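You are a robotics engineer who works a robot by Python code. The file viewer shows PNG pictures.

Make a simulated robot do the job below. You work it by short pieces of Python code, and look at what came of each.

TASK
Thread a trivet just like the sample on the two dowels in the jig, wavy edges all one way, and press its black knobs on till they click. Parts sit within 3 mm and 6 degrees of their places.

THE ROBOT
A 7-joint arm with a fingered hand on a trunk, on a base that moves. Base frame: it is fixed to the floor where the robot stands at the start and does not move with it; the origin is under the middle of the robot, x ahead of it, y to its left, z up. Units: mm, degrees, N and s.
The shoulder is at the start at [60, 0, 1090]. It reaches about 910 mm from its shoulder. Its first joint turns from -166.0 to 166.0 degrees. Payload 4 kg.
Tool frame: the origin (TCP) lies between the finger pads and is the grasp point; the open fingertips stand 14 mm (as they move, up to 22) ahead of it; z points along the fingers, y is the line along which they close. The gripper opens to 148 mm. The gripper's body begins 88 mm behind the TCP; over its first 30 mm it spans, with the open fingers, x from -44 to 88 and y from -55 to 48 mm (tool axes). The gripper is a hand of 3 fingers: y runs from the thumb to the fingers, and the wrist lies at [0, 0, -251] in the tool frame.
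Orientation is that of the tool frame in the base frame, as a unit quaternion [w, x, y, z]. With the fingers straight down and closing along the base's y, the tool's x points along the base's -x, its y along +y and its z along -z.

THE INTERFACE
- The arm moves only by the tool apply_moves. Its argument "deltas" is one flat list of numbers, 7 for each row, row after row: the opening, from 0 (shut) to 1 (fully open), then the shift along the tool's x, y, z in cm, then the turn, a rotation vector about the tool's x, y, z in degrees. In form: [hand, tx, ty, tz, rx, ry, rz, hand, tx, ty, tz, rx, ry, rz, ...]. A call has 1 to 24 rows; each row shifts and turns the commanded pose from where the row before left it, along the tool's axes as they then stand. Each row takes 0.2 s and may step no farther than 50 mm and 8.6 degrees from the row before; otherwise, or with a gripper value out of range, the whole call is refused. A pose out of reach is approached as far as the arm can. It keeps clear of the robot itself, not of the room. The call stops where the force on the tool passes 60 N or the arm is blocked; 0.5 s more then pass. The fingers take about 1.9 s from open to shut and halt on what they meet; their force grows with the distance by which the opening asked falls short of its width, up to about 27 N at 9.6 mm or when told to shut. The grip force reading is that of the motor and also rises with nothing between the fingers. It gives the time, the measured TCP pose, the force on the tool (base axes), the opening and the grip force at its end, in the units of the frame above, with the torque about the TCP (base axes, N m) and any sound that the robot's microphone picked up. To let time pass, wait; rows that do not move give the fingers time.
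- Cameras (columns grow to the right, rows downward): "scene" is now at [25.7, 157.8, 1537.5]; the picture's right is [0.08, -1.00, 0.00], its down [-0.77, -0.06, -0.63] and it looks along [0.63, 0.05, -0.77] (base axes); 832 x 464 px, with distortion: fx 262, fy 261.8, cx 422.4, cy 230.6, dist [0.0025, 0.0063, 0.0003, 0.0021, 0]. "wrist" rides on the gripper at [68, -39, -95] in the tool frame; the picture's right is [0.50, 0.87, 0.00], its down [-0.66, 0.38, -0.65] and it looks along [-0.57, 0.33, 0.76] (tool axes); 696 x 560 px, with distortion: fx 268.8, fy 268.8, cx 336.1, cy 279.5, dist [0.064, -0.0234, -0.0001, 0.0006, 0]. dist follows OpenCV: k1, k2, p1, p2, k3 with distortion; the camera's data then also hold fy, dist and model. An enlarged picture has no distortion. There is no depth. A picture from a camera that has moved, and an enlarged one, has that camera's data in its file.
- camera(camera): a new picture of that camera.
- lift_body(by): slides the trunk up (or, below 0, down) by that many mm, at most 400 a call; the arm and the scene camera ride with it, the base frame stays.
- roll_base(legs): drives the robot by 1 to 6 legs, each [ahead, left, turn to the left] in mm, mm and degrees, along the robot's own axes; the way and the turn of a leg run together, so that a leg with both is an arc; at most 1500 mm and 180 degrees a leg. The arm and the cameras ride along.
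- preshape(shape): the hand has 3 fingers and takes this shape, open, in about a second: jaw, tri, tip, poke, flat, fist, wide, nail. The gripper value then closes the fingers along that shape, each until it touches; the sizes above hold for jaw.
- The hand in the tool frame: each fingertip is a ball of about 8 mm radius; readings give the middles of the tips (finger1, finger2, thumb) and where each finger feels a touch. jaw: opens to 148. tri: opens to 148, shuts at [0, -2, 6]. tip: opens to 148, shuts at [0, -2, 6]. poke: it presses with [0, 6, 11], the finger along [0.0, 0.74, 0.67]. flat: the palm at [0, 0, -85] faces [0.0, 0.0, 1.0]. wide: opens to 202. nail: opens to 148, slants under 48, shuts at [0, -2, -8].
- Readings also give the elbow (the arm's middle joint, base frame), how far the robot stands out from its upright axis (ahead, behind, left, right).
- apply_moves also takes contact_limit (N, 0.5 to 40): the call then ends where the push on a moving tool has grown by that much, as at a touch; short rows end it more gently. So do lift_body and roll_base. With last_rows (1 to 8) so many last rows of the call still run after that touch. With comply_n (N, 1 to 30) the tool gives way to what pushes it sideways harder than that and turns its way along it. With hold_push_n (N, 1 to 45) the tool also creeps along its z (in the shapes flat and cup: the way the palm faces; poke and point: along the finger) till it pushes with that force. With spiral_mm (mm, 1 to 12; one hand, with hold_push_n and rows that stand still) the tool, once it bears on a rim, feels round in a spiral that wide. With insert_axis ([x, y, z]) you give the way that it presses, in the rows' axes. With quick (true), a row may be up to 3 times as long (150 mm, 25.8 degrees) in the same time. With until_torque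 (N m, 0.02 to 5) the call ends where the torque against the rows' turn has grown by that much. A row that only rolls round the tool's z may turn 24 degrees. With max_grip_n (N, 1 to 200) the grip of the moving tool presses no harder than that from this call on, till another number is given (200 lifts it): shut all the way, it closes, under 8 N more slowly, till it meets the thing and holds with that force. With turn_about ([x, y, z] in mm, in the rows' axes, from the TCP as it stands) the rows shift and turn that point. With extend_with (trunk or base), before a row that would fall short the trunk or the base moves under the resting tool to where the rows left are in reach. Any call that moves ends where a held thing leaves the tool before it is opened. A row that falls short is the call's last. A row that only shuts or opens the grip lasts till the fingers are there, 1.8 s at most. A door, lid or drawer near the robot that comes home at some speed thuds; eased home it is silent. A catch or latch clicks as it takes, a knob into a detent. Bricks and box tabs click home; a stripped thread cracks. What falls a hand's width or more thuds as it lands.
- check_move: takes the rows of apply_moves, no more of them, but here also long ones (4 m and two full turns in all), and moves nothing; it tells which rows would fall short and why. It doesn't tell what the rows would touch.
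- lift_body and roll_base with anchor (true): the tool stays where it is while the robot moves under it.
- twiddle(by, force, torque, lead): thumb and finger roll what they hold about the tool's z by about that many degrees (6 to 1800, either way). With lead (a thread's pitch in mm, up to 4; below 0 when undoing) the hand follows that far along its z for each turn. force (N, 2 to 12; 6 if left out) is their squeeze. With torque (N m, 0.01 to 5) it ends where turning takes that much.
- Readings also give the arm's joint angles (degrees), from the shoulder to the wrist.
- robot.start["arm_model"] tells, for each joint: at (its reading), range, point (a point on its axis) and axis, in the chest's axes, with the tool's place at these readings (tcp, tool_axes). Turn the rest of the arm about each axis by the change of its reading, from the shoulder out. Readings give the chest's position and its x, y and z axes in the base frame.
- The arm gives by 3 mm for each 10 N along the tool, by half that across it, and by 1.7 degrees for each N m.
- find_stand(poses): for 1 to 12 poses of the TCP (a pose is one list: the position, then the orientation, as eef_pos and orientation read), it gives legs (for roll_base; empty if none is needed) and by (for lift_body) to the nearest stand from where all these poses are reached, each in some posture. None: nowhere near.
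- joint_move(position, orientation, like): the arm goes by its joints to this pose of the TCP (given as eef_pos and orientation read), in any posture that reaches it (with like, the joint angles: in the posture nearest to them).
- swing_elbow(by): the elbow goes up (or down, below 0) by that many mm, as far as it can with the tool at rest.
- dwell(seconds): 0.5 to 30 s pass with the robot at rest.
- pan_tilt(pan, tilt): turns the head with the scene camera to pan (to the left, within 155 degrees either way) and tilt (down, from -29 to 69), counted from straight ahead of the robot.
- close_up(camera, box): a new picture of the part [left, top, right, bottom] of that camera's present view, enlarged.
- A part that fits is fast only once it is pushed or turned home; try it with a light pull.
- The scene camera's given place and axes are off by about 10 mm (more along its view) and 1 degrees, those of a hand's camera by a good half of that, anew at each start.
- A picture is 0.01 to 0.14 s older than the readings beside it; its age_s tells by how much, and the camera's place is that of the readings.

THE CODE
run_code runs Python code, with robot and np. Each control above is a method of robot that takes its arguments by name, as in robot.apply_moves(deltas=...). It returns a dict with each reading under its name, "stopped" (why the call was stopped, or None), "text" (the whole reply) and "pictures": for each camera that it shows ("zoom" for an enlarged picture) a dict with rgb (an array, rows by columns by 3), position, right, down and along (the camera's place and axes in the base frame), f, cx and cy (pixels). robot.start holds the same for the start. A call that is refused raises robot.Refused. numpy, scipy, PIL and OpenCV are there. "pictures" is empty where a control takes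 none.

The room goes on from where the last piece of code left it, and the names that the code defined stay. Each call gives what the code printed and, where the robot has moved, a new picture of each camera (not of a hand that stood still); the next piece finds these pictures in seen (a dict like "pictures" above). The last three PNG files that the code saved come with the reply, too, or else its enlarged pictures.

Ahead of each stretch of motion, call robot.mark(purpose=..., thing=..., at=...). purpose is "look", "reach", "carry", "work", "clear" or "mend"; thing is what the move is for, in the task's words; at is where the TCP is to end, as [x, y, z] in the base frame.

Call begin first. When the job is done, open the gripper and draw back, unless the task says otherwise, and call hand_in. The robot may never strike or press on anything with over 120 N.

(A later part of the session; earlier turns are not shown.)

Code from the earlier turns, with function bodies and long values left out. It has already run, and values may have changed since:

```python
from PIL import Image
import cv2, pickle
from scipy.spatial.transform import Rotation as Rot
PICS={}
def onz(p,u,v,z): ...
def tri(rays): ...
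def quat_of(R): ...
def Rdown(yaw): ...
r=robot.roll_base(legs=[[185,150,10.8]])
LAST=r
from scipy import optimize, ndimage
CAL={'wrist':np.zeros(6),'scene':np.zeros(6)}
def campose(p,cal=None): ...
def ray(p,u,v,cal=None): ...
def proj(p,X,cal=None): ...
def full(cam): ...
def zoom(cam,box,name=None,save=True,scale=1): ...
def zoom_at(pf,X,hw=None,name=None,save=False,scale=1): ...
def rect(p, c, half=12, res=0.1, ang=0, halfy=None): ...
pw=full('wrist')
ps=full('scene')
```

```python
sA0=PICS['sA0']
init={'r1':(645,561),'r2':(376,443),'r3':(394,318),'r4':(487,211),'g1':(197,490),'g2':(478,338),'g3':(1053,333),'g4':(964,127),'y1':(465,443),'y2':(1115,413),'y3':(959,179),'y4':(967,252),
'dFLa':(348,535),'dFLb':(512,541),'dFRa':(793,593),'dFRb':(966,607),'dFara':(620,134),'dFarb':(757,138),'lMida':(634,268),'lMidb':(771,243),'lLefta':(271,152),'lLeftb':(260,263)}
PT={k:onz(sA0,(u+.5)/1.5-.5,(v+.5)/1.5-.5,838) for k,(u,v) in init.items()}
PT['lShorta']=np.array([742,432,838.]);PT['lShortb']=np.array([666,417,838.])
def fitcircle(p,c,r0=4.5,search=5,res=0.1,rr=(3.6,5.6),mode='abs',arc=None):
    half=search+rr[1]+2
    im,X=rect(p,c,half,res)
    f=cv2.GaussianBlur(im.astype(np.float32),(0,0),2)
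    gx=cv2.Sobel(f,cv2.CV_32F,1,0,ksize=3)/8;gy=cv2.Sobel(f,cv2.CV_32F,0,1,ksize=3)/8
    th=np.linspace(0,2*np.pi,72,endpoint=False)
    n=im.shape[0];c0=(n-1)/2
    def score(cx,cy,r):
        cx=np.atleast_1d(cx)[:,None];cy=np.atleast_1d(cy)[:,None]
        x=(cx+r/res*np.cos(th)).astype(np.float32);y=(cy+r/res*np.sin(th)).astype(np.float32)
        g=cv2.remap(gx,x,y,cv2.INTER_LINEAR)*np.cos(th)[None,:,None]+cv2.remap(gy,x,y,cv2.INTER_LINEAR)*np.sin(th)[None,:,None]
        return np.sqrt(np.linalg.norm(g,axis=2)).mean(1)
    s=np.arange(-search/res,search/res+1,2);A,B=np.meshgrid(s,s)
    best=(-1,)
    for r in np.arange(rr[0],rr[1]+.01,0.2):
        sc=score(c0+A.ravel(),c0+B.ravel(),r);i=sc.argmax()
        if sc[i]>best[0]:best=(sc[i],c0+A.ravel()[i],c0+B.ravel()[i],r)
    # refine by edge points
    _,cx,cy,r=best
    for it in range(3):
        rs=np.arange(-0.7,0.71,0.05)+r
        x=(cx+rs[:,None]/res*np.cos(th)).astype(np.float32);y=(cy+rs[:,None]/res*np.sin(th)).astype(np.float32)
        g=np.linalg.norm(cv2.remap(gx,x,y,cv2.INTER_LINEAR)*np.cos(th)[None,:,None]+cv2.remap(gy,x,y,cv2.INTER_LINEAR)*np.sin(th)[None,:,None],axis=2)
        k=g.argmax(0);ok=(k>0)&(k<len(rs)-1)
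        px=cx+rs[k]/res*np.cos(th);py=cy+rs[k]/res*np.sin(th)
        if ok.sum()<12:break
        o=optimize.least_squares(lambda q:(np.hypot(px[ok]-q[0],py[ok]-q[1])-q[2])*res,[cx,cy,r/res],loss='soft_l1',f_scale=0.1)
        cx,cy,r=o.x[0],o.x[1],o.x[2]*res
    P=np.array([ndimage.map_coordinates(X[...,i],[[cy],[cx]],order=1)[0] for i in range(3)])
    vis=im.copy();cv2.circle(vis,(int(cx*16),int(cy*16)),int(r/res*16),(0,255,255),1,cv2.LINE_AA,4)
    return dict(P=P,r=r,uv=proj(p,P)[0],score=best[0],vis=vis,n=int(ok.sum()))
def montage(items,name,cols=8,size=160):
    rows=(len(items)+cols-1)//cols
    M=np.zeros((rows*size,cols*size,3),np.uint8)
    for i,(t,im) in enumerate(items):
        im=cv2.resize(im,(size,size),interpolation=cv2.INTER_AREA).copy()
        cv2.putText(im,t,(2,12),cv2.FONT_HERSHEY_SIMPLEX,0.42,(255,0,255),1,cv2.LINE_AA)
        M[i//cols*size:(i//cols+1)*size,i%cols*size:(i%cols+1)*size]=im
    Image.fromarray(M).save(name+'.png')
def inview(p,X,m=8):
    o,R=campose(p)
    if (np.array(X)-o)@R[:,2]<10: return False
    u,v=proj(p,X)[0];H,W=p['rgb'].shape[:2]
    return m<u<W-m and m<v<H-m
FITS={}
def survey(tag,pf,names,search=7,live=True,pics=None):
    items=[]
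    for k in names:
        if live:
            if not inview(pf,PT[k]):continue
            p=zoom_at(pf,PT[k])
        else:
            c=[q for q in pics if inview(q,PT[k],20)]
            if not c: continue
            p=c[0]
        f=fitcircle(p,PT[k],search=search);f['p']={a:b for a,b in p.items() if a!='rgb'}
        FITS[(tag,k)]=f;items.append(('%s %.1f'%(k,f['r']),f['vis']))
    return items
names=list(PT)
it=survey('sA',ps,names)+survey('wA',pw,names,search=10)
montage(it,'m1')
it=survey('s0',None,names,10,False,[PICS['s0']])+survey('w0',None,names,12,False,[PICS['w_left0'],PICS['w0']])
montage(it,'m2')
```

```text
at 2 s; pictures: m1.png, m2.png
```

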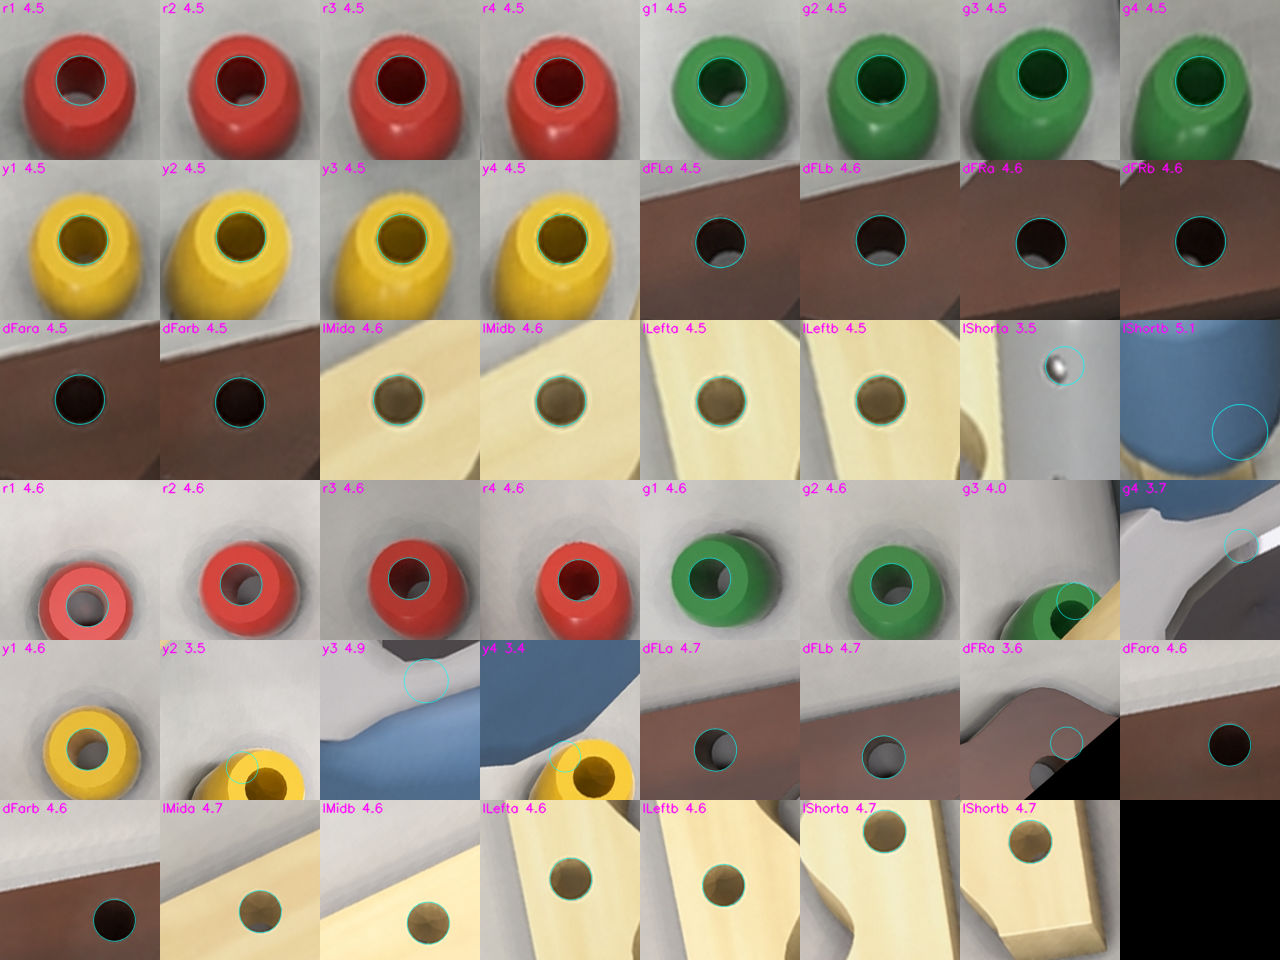

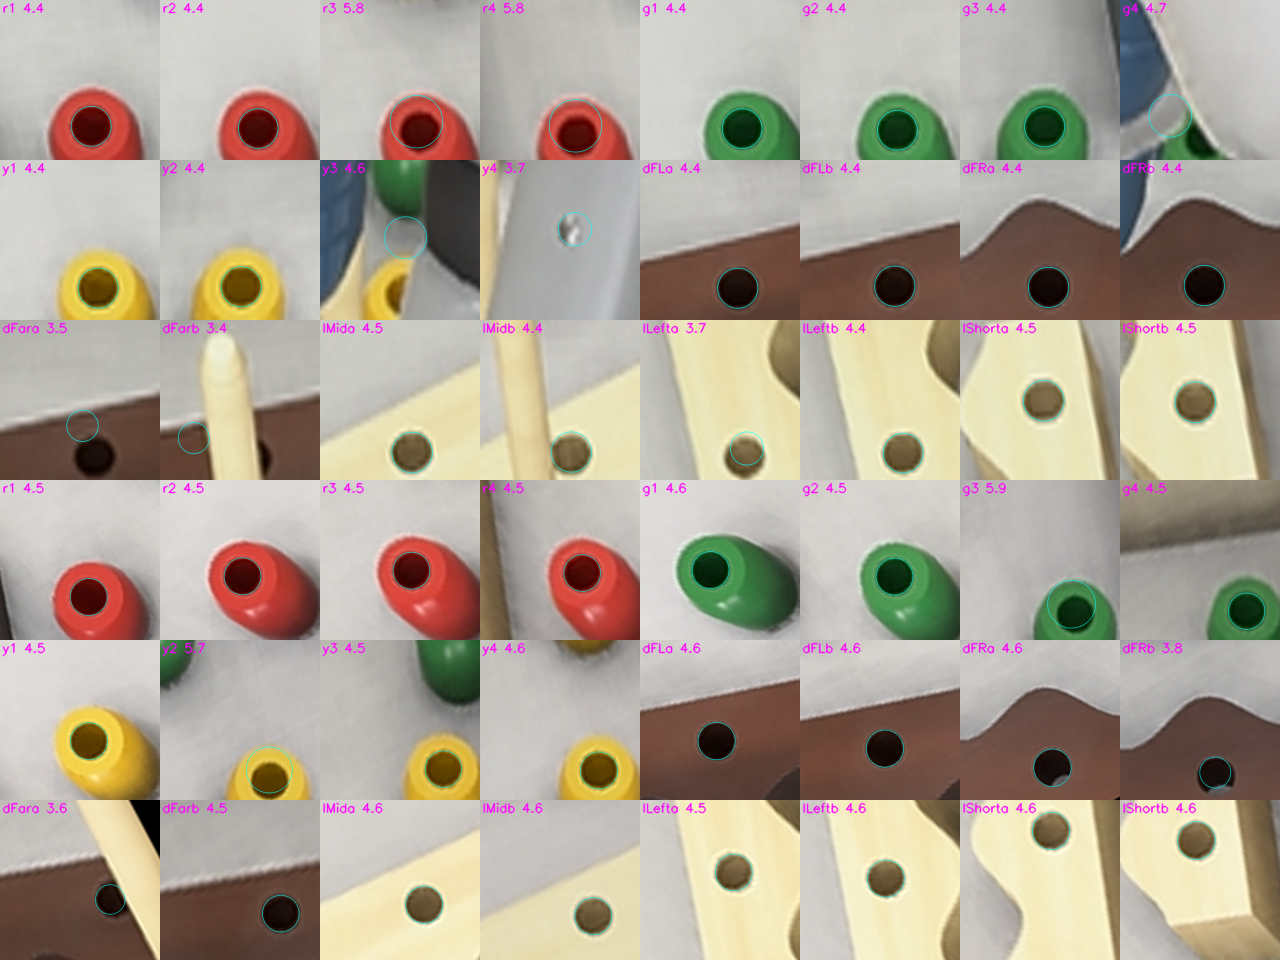

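```python
bad=[('sA','lShorta'),('sA','lShortb')]+[('wA',k) for k in ['g3','g4','y2','y3','y4','dFRa']]+[('s0',k) for k in ['r3','r4','g4','y3','y4','dFara','dFarb','lMidb','lLefta']]+[('w0',k) for k in ['g3','y2','dFRb','dFara']]
for b in bad: FITS.pop(b,None)
ZZ={'bead':838.,'slat':838.}
def kind(k):
    if k[0] in 'dl': return 'slat'
    if k[0] in 'rgy': return 'bead'
    return None
def bundle(verbose=True,use=None):
    keys=[k for k in FITS if use is None or use(k)]
    pts=sorted({k for _,k in keys});tags=sorted({t for t,_ in keys})
    free=[k for k in pts if kind(k) is None]
    x0=np.concatenate([CAL['wrist'],CAL['scene'],[ZZ['bead'],ZZ['slat']],np.concatenate([PT[k][:2] for k in pts]),[PT[k][2] for k in free],np.zeros(6*len(tags))])
    def unpack(x):
        cal={'wrist':x[:6],'scene':x[6:12]};zz={'bead':x[12],'slat':x[13]};i=14
        P={k:np.array([x[i+2*j],x[i+2*j+1],zz[kind(k)] if kind(k) else 0]) for j,k in enumerate(pts)};i+=2*len(pts)
        for j,k in enumerate(free):P[k][2]=x[i+j]
        i+=len(free)
        return cal,zz,P,{t:x[i+6*j:i+6*j+6] for j,t in enumerate(tags)}
    def res(x,raw=False):
        cal,zz,P,V=unpack(x);out=[]
        for t,k in keys:
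            f=FITS[(t,k)];p=f['p'];c={p['cam']:cal[p['cam']]+V[t]}
            e=(proj(p,P[k],c)[0]-f['uv'])/p['f']
            d=np.linalg.norm(P[k]-p['position'])
            out.append(e*d if raw else e*d/(0.06+d*0.00015))
        if raw:return out
        out.append(cal['wrist']/np.array([4,4,5,.5,.5,.5]));out.append(cal['scene']/np.array([7,7,10,1,1,1]))
        for t in tags: out.append(V[t]/np.array([.3,.3,.3,.05,.05,.05]))
        return np.concatenate(out)
    o=optimize.least_squares(res,x0,loss='soft_l1',f_scale=2,x_scale='jac')
    cal,zz,P,V=unpack(o.x);CAL.update(cal);ZZ.update(zz);PT.update(P)
    sd=np.sqrt(np.diag(np.linalg.inv(o.jac.T@o.jac)))
    if verbose:
        print('wrist',cal['wrist'].round(2),'sd',sd[:6].round(2));print('scene',cal['scene'].round(2),'sd',sd[6:12].round(2));print(zz,sd[12:16].round(2))
        E=res(o.x,True);print('rms mm',np.sqrt(np.mean(np.square(E))).round(3),[(k,np.round(e,2).tolist()) for k,e in zip(keys,E) if np.linalg.norm(e)>0.45])
        for t in tags:print(t,V[t].round(2))
    return V
V=bundle()
for k in PT:print(k,PT[k].round(1))
for s in ['dFL','dFR','dFar','lMid','lLeft','lShort']:print(s,np.linalg.norm(PT[s+'a']-PT[s+'b']).round(2))
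```

```text
wrist [-0.1   0.77  2.53 -0.28 -0.14 -0.39] sd [3.62 3.53 4.81 0.08 0.14 0.15]
scene [  1.05   3.63 -14.46   0.42   0.06   1.34] sd [2.98 3.46 4.33 0.09 0.13 0.15]
{'bead': np.float64(836.1635718535609), 'slat': np.float64(836.0639968625712)} [4.75 4.75 3.99 3.75]
rms mm 0.034 []
s0 [ 0.03 -0.06 -0.07  0.01 -0.    0.01]
sA [-0.02  0.06  0.06 -0.01  0.   -0.  ]
w0 [ 0.03 -0.16  0.23  0.02  0.06 -0.03]
wA [-0.03  0.16 -0.22 -0.02 -0.06  0.03]
r1 [509.1 270.8 836.2]
r2 [540.9 411.4 836.2]
r3 [617.2 419.4 836.2]
r4 [700.5 384.6 836.2]
g1 [493.6 491.8 836.2]
g2 [615.6 373.  836.2]
g3 [691.9  76.3 836.2]
g4 [828.4 122.5 836.2]
y1 [551.7 367.  836.2]
y2 [648.3  47.7 836.2]
y3 [787.5 125.  836.2]
y4 [735.1 120.5 836.2]
dFLa [487.9 413.  836.1]
dFLb [504.2 334.6 836.1]
dFRa [509.2 200.7 836.1]
dFRb [521.9 121.5 836.1]
dFara [776.  319.1 836.1]
dFarb [791.1 240.3 836.1]
lMida [681.  298.7 836.1]
lMidb [715.6 226.4 836.1]
lLefta [714.  515.9 836.1]
lLeftb [635.4 500.  836.1]
lShorta [759.9 433.4 836.1]
lShortb [680.7 421.1 836.1]
dFL 80.08
dFR 80.18
dFar 80.22
lMid 80.21
lLeft 80.15
lShort 80.18
at 2 s; pictures: none, as the robot has not moved
```

```python
PT['tipL']=np.array([610,226,1012.]);PT['tipR']=np.array([625,147,1012.])
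for n,(a,b) in {'tipL':((847,187),(134,135)),'tipR':((1041,198),(3,64))}.items():
    X,e=tri([ray(sA0,a[0]/1.5,a[1]/1.5),ray(pw,*b),ray(PICS['w0'],*{'tipL':(386,521),'tipR':(215,482)}[n])]);print(n,X.round(1),e);PT[n]=X
PT['k1']=onz(sA0,275/1.5,424/1.5,840);PT['k2']=onz(sA0,557/1.5,419/1.5,840);print(PT['k1'],PT['k2'])
def crop(p,X,hw_mm=15,out=300):
    o,R=campose(p);d=(np.array(X)-o)@R[:,2];u,v=proj(p,X)[0];s=hw_mm*p['f']/d
    g=np.linspace(-s,s,out);A,B=np.meshgrid(g+u,g+v)
    return cv2.remap(p['rgb'],A.astype(np.float32),B.astype(np.float32),cv2.INTER_CUBIC)
def facing(p,X,hw=15,out=300):
    # patch in the plane through X that faces the camera, with base z up
    o,R=campose(p);X=np.array(X,float);d=(X-o)/np.linalg.norm(X-o)
    er=np.cross(d,[0,0,1.]);er/=np.linalg.norm(er);eu=np.cross(er,d)
    g=np.linspace(-hw,hw,out);A,B=np.meshgrid(g,g)
    G=X+A[...,None]*er-B[...,None]*eu
    uv=proj(p,G.reshape(-1,3)).reshape(out,out,2).astype(np.float32)
    return cv2.remap(p['rgb'],uv[...,0],uv[...,1],cv2.INTER_CUBIC),G
it=[]
for n in ['tipL','tipR','k1','k2']:
    for t,pf in [('sA',ps),('wA',pw)]:
        p=zoom_at(pf,PT[n],name=t+n);it.append((t+n,facing(p,PT[n])[0]))
for n in ['tipL','tipR']: it.append(('w0'+n,facing(PICS['w0'],PT[n])[0]))
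it.append(('s0',facing(PICS['s0'],PT['tipL'])[0]))
it.append(('w0 k2',facing(PICS['w_left0'],PT['k2'])[0]))
montage(it,'m1',4,300)
```

```text
tipL [ 602.3  222.6 1024.6] [0.9725428775070347, 1.1968150326848355, 0.5573195736177811]
tipR [ 615.2  144.  1023.8] [1.4208469963277235, 2.309740909636575, 1.1132901842700658]
[537.34626832 463.64196757 840.        ] [574.36007504 324.30899347 840.        ]
at 2 s; pictures: m1.png
```

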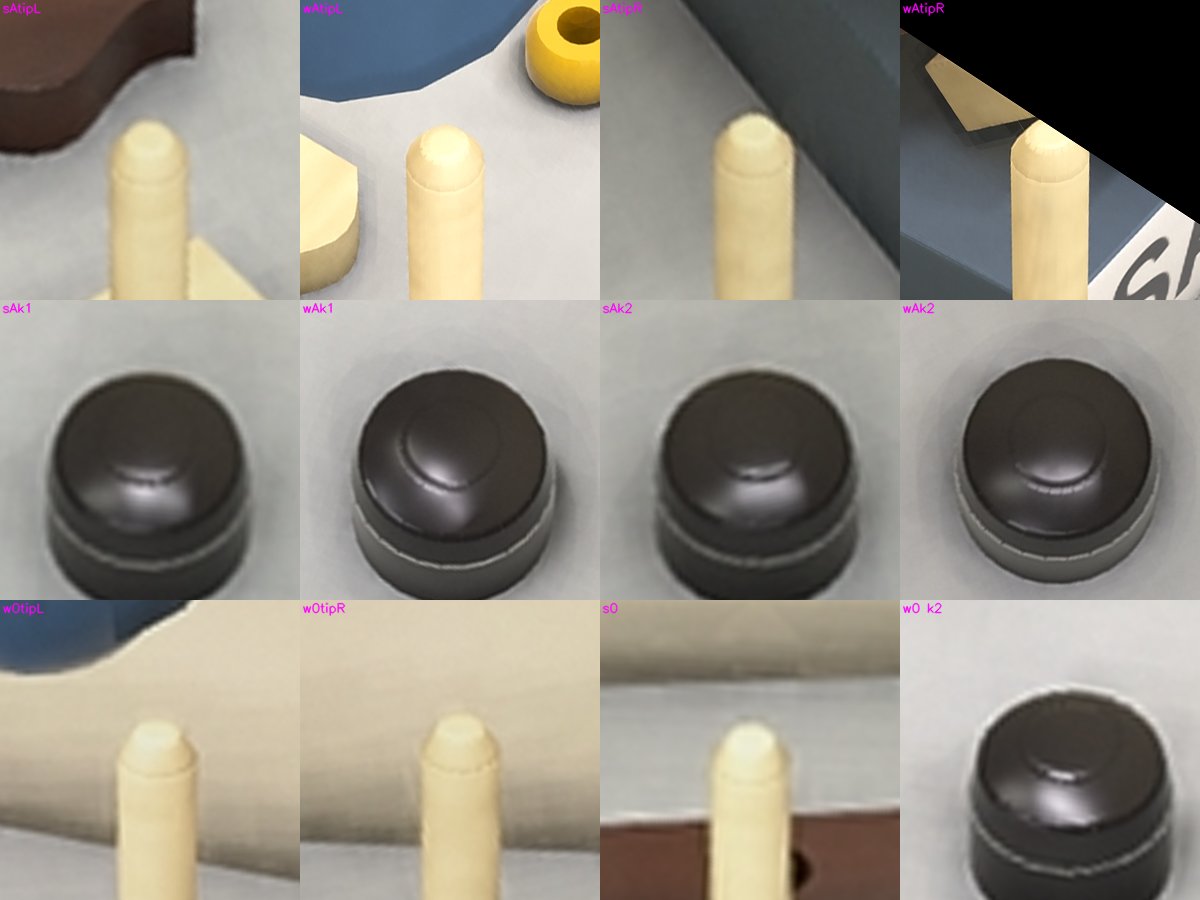

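```python
def addfacing(tag,k,p,X0,px,hw=15,out=300):
    _,G=facing(p,X0,hw,out)
    P=np.array([ndimage.map_coordinates(G[...,i],[[px[1]],[px[0]]],order=1)[0] for i in range(3)])
    FITS[(tag,k)]=dict(uv=proj(p,P)[0],p={a:b for a,b in p.items() if a!='rgb'},P=P)
P0={k:PT[k].copy() for k in PT}
for tag,k,pn,px in [('sA','tipL','sAtipL',(149,141)),('wA','tipL','wAtipL',(145,146)),('sA','tipR','sAtipR',(154,132)),('w0','tipL','w0',(157,137)),('w0','tipR','w0',(161,129)),('s0','tipL','s0',(152,139)),
   ('sA','k1','sAk1',(150,140)),('wA','k1','wAk1',(152,141)),('sA','k2','sAk2',(156,136)),('wA','k2','wAk2',(158,142)),('w0','k2','w_left0',(172,145))]:
    addfacing(tag,k,PICS[pn],P0[k],px)
V=bundle()
for k in ['tipL','tipR','k1','k2']:print(k,PT[k].round(1))
print(np.linalg.norm(PT['tipL']-PT['tipR']))
ims=[]
for s,pf in [('dFL',pw),('dFR',ps),('lMid',pw),('lLeft',pw),('dFar',ps),('lShort',pw)]:
    a,b=PT[s+'a'],PT[s+'b'];c=(a+b)/2;d=b-a
    uv=proj(pf,[c+d/80*115,c-d/80*115]);hw=max(abs(uv[0]-uv[1])[0]/2,abs(uv[0]-uv[1])[1]/2*pf['rgb'].shape[1]/pf['rgb'].shape[0])+12
    p=zoom_at(pf,c,hw)
    im,X=rect(p,c,115,0.2,np.degrees(np.arctan2(d[1],d[0]))+90,25);im=im.copy()
    for x in range(-110,111,10):cv2.line(im,(575+x*5,0),(575+x*5,8),(255,0,0),1)
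    for y in range(-20,21,5):cv2.line(im,(565,125+y*5),(585,125+y*5),(0,255,255),1)
    ims.append(im)
Image.fromarray(np.vstack(ims[:3])).save('m1.png');Image.fromarray(np.vstack(ims[3:])).save('m2.png')
zoom('scene',[415,130,525,260],'hand',scale=1.5);
```

```text
wrist [-0.09  0.68  2.26 -0.27 -0.08 -0.42] sd [3.61 3.52 4.77 0.07 0.13 0.14]
scene [  1.13   3.62 -14.72   0.4    0.04   1.3 ] sd [2.96 3.42 4.28 0.08 0.12 0.15]
{'bead': np.float64(836.3252814871805), 'slat': np.float64(836.2171612953811)} [4.72 4.72 3.95 3.73]
rms mm 0.055 []
s0 [ 0.02  0.02 -0.    0.02  0.    0.  ]
sA [-0.02 -0.01 -0.01 -0.02 -0.   -0.  ]
w0 [ 0.03 -0.18  0.29  0.01  0.04 -0.04]
wA [-0.03  0.19 -0.28 -0.01 -0.04  0.03]
tipL [ 602.4  222.7 1025.4]
tipR [ 615.2  143.6 1025.7]
k1 [537.7 464.2 840.3]
k2 [575.3 323.6 839.9]
80.18340914289014
at 2 s; pictures: m1.png, m2.png, hand.png
```

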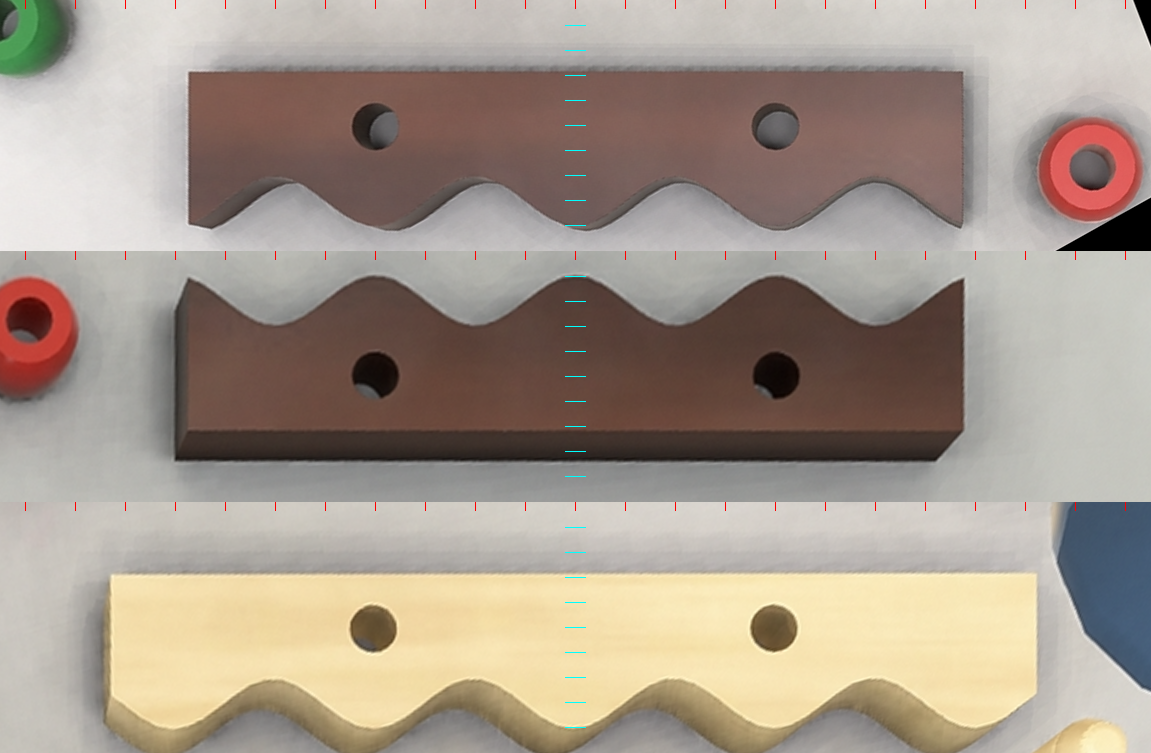

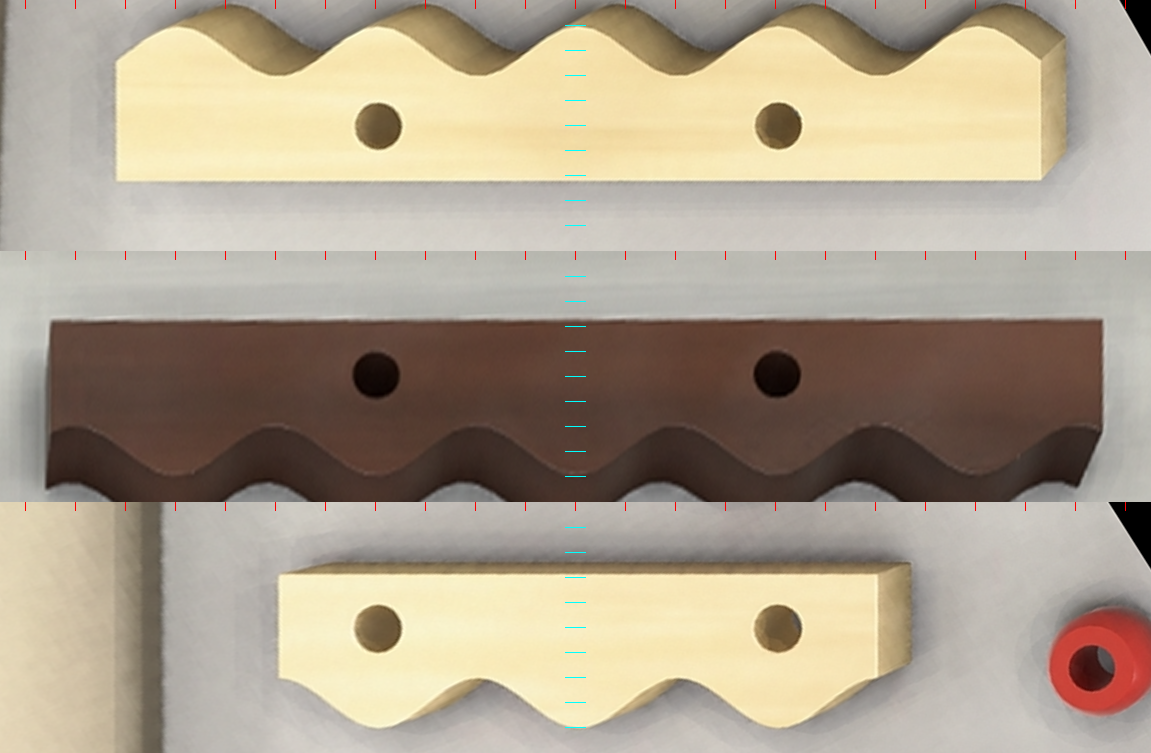

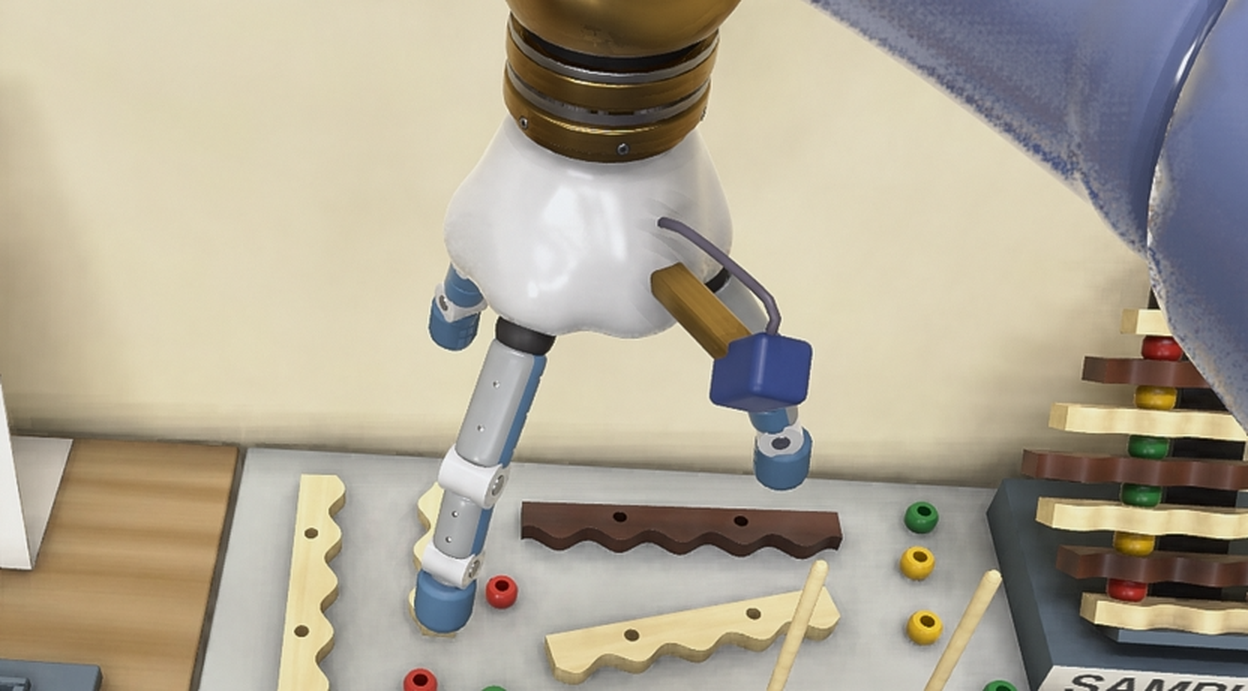

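```python
sA1=PICS['sA1'];ws=PICS['w_sample0']
def T(a,b): 
    X,e=tri([ray(sA1,a[0]/1.5,a[1]/1.5),ray(ws,b[0]/1.5,b[1]/1.5)]);return X.round(0),np.round(e,1)
print('box front top left',T((499,556),(785,208)))
print('box front bottom left',T((476,596),(809,155)))
print('box front top right',T((862,578),(312,82)))
print('slat0 left front top',T((552,469),(697,303)))
print('slat1',T((515,404),(716,385)))
print('slat2',T((492,343),(739,470)))
print('slat3',T((471,279),(750,556)))
print('slat4',T((511,216),(690,628)))
print('slat5',T((553,154),(610,703)))
print('slat6',T((604,92),(538,769)))
print('box back top left',onz(sA1,436/1.5,312/1.5,850).round(0),onz(sA1,410/1.5,357/1.5,824).round(0))
print('table back',[onz(sA0,u/1.5,v/1.5,824).round(0) for u,v in [(201,57),(1040,102)]],'front',[onz(sA0,u/1.5,v/1.5,824).round(0) for u,v in [(89,619),(1200,686)]])
print('jig',[onz(sA0,u/1.5,v/1.5,832).round(0) for u,v in [(661,349),(1005,371),(1034,519),(666,494)]])
p=zoom('scene',[300,280,660,400],'floor',scale=1.5)
im=Image.fromarray(PICS['sstart']['rgb']).crop((200,230,620,350)).resize((1260,360),Image.LANCZOS);im.save('m1.png')
```

```text
box front top left (array([697.,  56., 862.]), array([0.4, 0.4]))
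box front bottom left (array([696.,  55., 831.]), array([0.3, 0.3]))
box front top right (array([ 725., -101.,  860.]), array([0.2, 0.2]))
slat0 left front top (array([728.,  42., 893.]), array([0.1, 0.1]))
slat1 (array([754.,  59., 904.]), array([0.9, 0.9]))
slat2 (array([762.,  79., 931.]), array([0.3, 0.3]))
slat3 (array([777.,  94., 954.]), array([0.6, 0.6]))
slat4 (array([794.,  85., 977.]), array([0.2, 0.2]))
slat5 (array([817.,  72., 998.]), array([2., 2.]))
slat6 (array([ 837.,   58., 1018.]), array([0.5, 0.5]))
box back top left [857.  73. 850.] [847.  78. 824.]
table back [array([788., 584., 824.]), array([871.,  75., 824.])] front [array([422., 525., 824.]), array([515.,  14., 824.])]
jig [array([634., 277., 832.]), array([663., 101., 832.]), array([579.,  88., 832.]), array([549., 265., 832.])]
at 2 s; pictures: floor.png, m1.png
```

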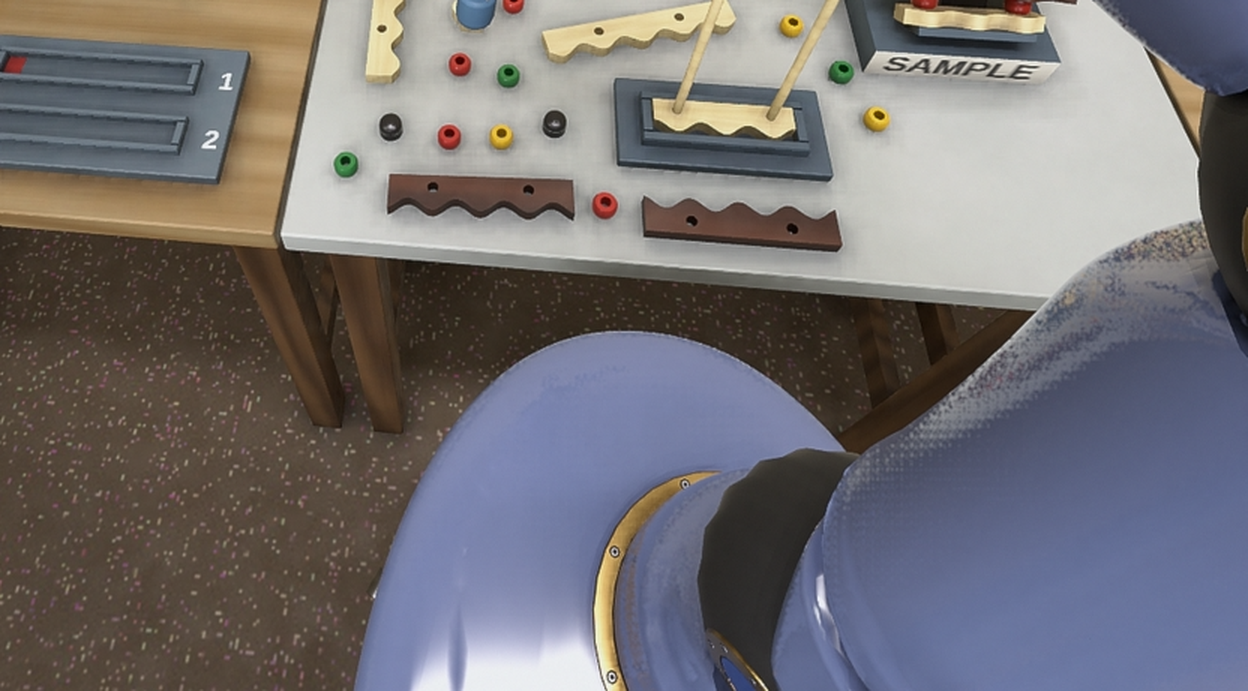

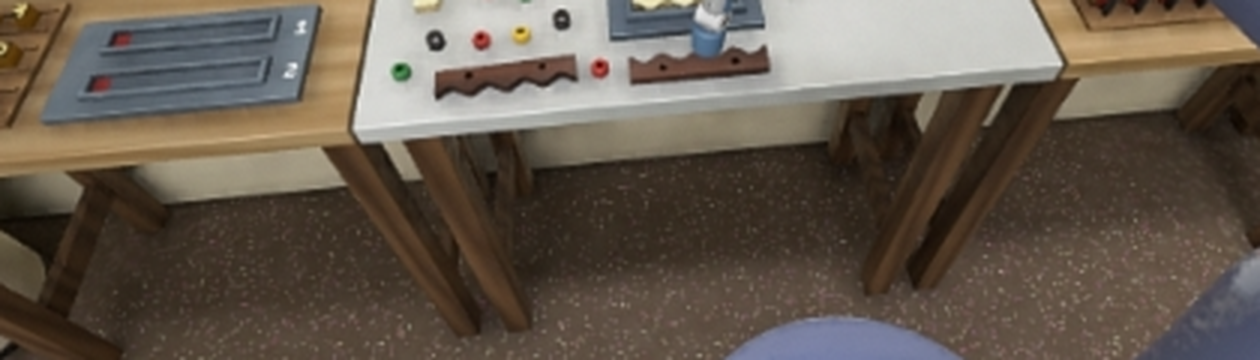

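```python
ss=PICS['sstart']
for uv in [(378.3,286.3),(475,278)]:
    X=onz(ss,*uv,0);print('wall',X.round(0),X[:2]@[.9863,.165])
print('table back u',np.array([871,75])@[.9863,.165],'g4 u',PT['g4'][:2]@[.9863,.165])
from scipy.spatial.transform import Slerp
from scipy.interpolate import BSpline
def Rq(q): return Rot.from_quat([q[1],q[2],q[3],q[0]]).as_matrix()
def meas(r=None):
    r=r or LAST; return np.array(r['eef_pos'],float),Rq(r['orientation'])
def yaw_of(R): return np.degrees(np.arctan2(R[1,1],R[0,1]))
def Rlean(yaw,lean=0,toward=0):
    a=np.radians(toward);ax=np.array([-np.sin(a),np.cos(a),0])
    return Rot.from_rotvec(ax*np.radians(lean)).as_matrix()@Rdown(yaw)
CMD={'p':meas()[0],'R':meas()[1],'o':1.0}
def rows_from(poses):
    p,R=CMD['p'],CMD['R'];out=[]
    for q,Q,o in poses:
        out+=[float(np.clip(o,0,1))]+list(R.T@(q-p)/10)+list(np.degrees(Rot.from_matrix(R.T@Q).as_rotvec()));p,R=q,Q
    return [float(x) for x in out]
def sm(t): t=np.clip(t,0,1);return t*t*(3-2*t)
def plan(ctrl,R1=None,o1=None,vmax=42,wmax=8.0,rot=(0,1),op=(0,1),acc=14,vend=None,start=None,yawturn=None):
    # smooth B-spline through the control polygon; turn and opening blend over parts of the way
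    p0,R0,o0=start or (CMD['p'],CMD['R'],CMD['o'])
    R1=R0 if R1 is None else R1;o1=o0 if o1 is None else o1
    C=np.array([p0]+[np.array(c,float) for c in ctrl]);k=min(2,len(C)-1)
    kn=np.concatenate([np.zeros(k),np.linspace(0,1,len(C)-k+1),np.ones(k)])
    P=BSpline(kn,C,k)(np.linspace(0,1,600))
    L=np.concatenate([[0],np.cumsum(np.linalg.norm(np.diff(P,axis=0),axis=1))]);s=L/max(L[-1],1e-9)
    if L[-1]<1e-6:s=np.linspace(0,1,600)
    g=np.clip((s-rot[0])/(rot[1]-rot[0]),0,1);g=0.5*g+0.5*sm(g)
    if yawturn is None:
        rv=Rot.from_matrix(R1@R0.T).as_rotvec();Rf=lambda x:Rot.from_rotvec(rv*x).as_matrix()@R0;ang=np.degrees(np.linalg.norm(rv))
    else:
        Z=lambda x:Rot.from_rotvec([0,0,np.radians(yawturn*x)]).as_matrix()
        rv=Rot.from_matrix(R1@(Z(1)@R0).T).as_rotvec();Rf=lambda x:Rot.from_rotvec(rv*x).as_matrix()@Z(x)@R0;ang=np.hypot(yawturn,np.degrees(np.linalg.norm(rv)))
    ds=np.maximum(np.diff(L),1e-9)
    v=np.minimum(vmax,wmax*ds/np.maximum(np.diff(g)*ang,1e-12))
    mid=(L[1:]+L[:-1])/2
    v=np.minimum(v,np.sqrt(2*acc*mid+4));v=np.minimum(v,np.sqrt(2*(vend or acc)*(L[-1]-mid)+4))
    T=np.concatenate([[0],np.cumsum(ds/v)]);N=max(1,int(np.ceil(T[-1])))
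    out=[]
    for i in range(1,N+1):
        t=T[-1]*i/N;q=np.array([np.interp(t,T,P[:,j]) for j in range(3)]);si=np.interp(t,T,s)
        out.append((q,Rf(np.interp(t,T,g)),o0+(o1-o0)*np.clip((si-op[0])/(op[1]-op[0]),0,1)))
    return out
def brief(r):
    p,R=meas(r)
    print('t',r['t'],'stop:',r['stopped'],'pos',p,'yaw %.1f'%yaw_of(R),'err',(p-CMD['p']).round(1),np.degrees(Rot.from_matrix(R@CMD['R'].T).as_rotvec()).round(2),'F',r['force'],'gap',r['finger_gap'],'gf',r['finger_force'])
    print('   tips',r['fingertips'],'j',r['joint angles'],'elbow',r['elbow'],'chest z',r['chest position'][2])
    for l in r['text'].split('\n'):
        if l.split(':')[0] not in ('t','eef_pos','orientation','force','moment','finger_gap','finger_force','shape','fingertips','joint angles','elbow','trunk travel left (down, up)','robot x, y, heading','stands out','chest position','chest axes','head pan, tilt'):print('   >',l)
def go(poses,quiet=False,**kw):
    global LAST
    while poses:
        n=len(poses) if len(poses)<=24 else int(np.ceil(len(poses)/np.ceil(len(poses)/24)))
        part,poses=poses[:n],poses[n:]
        r=robot.apply_moves(deltas=rows_from(part),**kw);LAST=r
        CMD.update(p=part[-1][0],R=part[-1][1],o=part[-1][2])
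        if r['stopped']:
            brief(r);CMD['p'],CMD['R']=meas(r);return r
    if not quiet:brief(r)
    return r
def check(poses):
    print(len(poses),'rows:',robot.check_move(deltas=rows_from(poses[:24]))['text'])
b=PT['r2']
pl=plan([[b[0],b[1],1050],[b[0],b[1],890]],Rdown(69),0.26,op=(0,0.8))
check(pl)
robot.mark(purpose='reach',thing='red bead',at=[b[0],b[1],838])
r=go(pl)
```

```text
wall [807. 515.   0.] 881.0112243479703
wall [ 903. -118.    0.] 870.8737852636125
table back u 871.4422999999999 g4 u 836.8063793781397
10 rows: every row is in reach
fingertips at the last pose, as now bent (base frame): [[489.0, 476.0, 884.0], [621.0, 425.0, 884.0], [511.0, 336.0, 884.0]]
t 4.5 stop: None pos [539.3 409.7 889.9] yaw 69.3 err [-0.9 -1.7 -0.1] [0.04 0.23 0.27] F [0.0, -0.6, -0.2] gap 39.2 gf 0.1
   tips [[17.7, 11.2, 3.6], [-18.5, 9.8, 3.6], [0.3, -25.9, 5.0]] j [-37.7, 24.8, -13.8, 120.0, 10.0, 36.3, -41.3] elbow [348.1, 299.9, 1379.9] chest z 1089.7
   > joints allow a turn about the tool's z of: [260.0, -190.0]
at 5 s; pictures: scene, wrist
```

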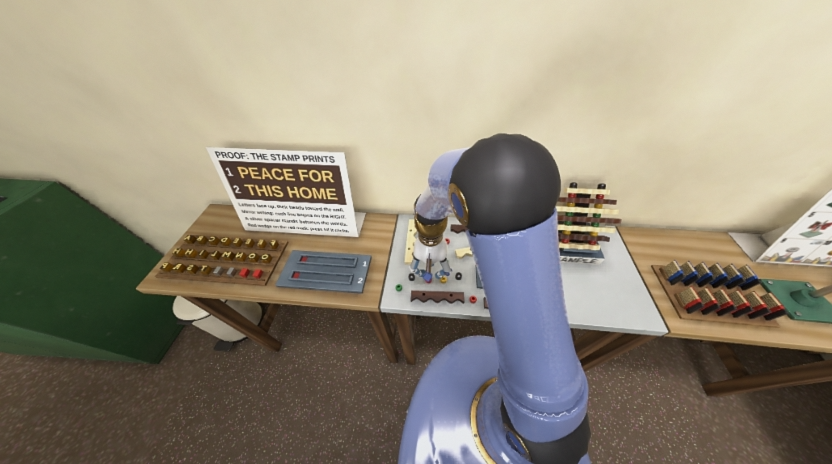

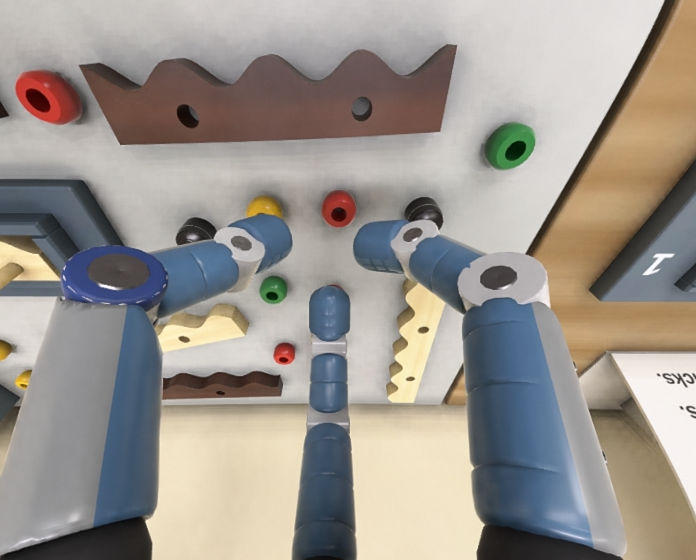

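```python
rr=robot.camera(camera='wrist');print(rr['text'])
pw=full('wrist');ps=full('scene');PICS['wB']=pw;PICS['sB']=ps
it=survey('wB',pw,['r1','r2','r4','g1','g2','dFLa','dFLb','lMida','lLeftb','lLefta'],search=6)
montage(it,'m1',5,200)
zoom('scene',[395,200,475,300],'hand',scale=1.5);
zoom('scene',[545,175,630,270],'sB_sample',scale=1.5);
```

```text
taken
at 5 s; pictures: m1.png, hand.png, sB_sample.png
```

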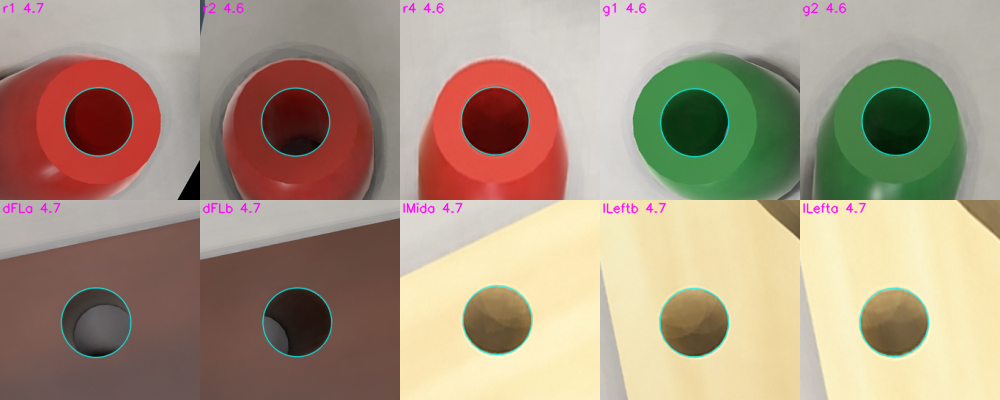

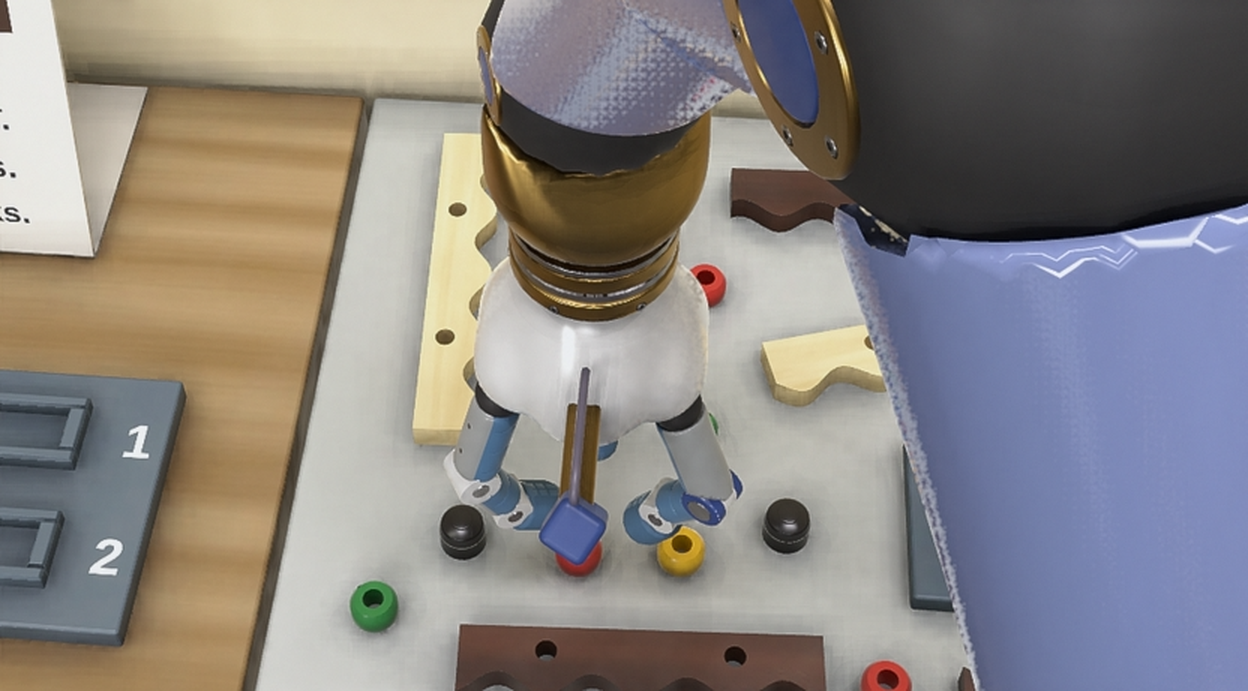

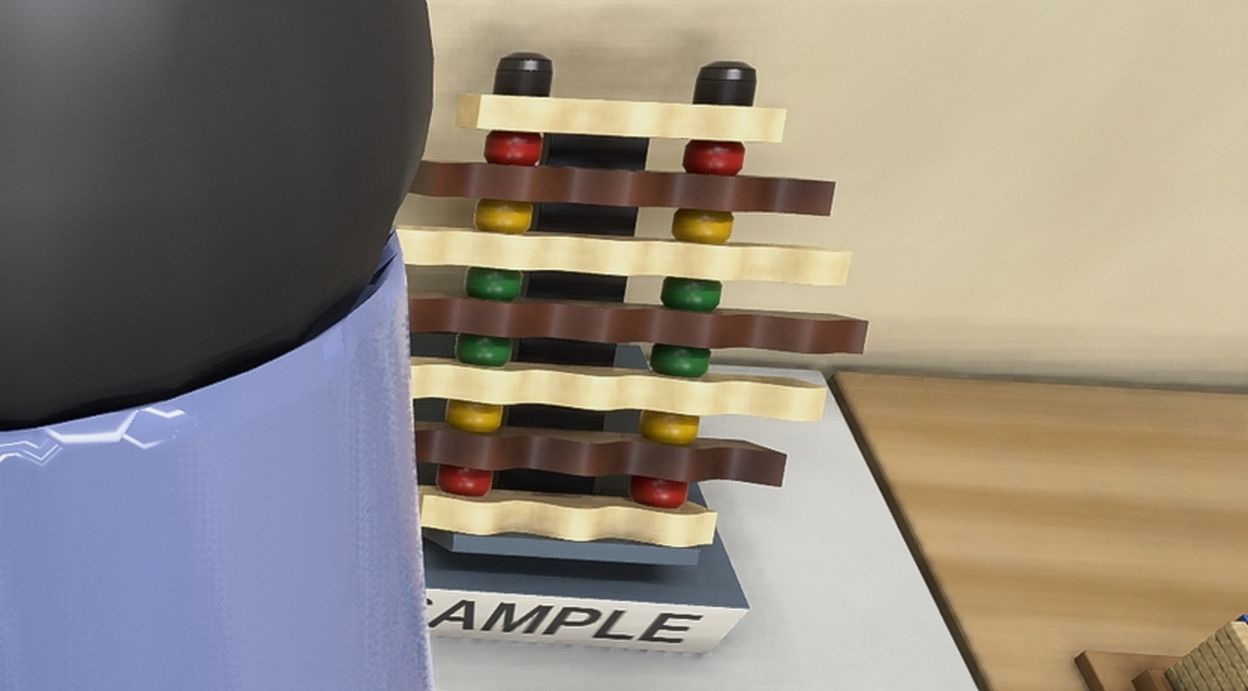

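```python
V=bundle()
print({k:PT[k].round(1).tolist() for k in ['r2','r1','tipL','tipR']})
r=robot.dwell(seconds=0.5);LAST=r;brief(r)
def draw_sphere(im,p,C,rad,col=(255,255,0)):
    o,_=campose(p);d=C-o;D=np.linalg.norm(d);d/=D;a=np.cross(d,[0.3,0.2,1]);a/=np.linalg.norm(a);b=np.cross(d,a)
    th=np.linspace(0,2*np.pi,60);rc=rad*np.sqrt(1-(rad/D)**2);c=C-d*rad*rad/D
    uv=proj(p,c+rc*(np.cos(th)[:,None]*a+np.sin(th)[:,None]*b))
    cv2.polylines(im,[np.round(uv*16).astype(np.int32)],True,col,1,cv2.LINE_AA,4)
def tipsW(r=None):
    r=r or LAST;p,R=meas(r);return [p+R@np.array(t) for t in r['fingertips']]
p=zoom('wrist',[220,180,450,365]);im=p['rgb'].copy()
for C in tipsW():draw_sphere(im,p,C,8)
Image.fromarray(im).resize((1044,843)).save('m1.png')
p=PICS['wstart'];im=p['rgb'].copy()
for C in tipsW(robot.start):draw_sphere(im,p,C,8)
Image.fromarray(im).resize((1044,840)).save('m2.png')
```

```text
wrist [ 3.82  2.35  4.52 -0.29  0.05 -0.52] sd [1.05 2.91 3.46 0.05 0.06 0.07]
scene [ -2.39   3.48 -13.49   0.39  -0.1    1.18] sd [1.17 2.89 3.65 0.06 0.06 0.08]
{'bead': np.float64(836.2749211987542), 'slat': np.float64(836.1889381648854)} [4.42 4.42 1.01 1.04]
rms mm 0.053 []
s0 [ 0.05  0.03  0.02  0.02  0.01 -0.  ]
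sA [-0.05 -0.02 -0.03 -0.01 -0.01  0.  ]
w0 [ 0.02 -0.27  0.32  0.03  0.04 -0.05]
wA [ 0.    0.18 -0.29 -0.01 -0.03  0.03]
wB [ 0.    0.09 -0.   -0.02 -0.01  0.02]
{'r2': [539.2, 416.6, 836.3], 'r1': [508.0, 276.0, 836.3], 'tipL': [601.9, 228.2, 1025.1], 'tipR': [614.8, 149.2, 1025.4]}
t 5.0 stop: None pos [539.3 409.8 890.1] yaw 69.3 err [-0.9 -1.6  0.1] [0.15 0.2  0.27] F [0.0, 0.2, 0.4] gap 39.6 gf 0.0
   tips [[23.1, 13.2, 5.2], [-22.2, 12.5, 4.9], [0.2, -27.0, 5.8]] j [-37.7, 24.8, -13.8, 120.0, 10.0, 36.3, -41.3] elbow [347.4, 304.4, 1379.6] chest z 1089.7
   > mean force: [-0.04, 0.08, -0.12]
at 5 s; pictures: scene, wrist, m1.png, m2.png
```

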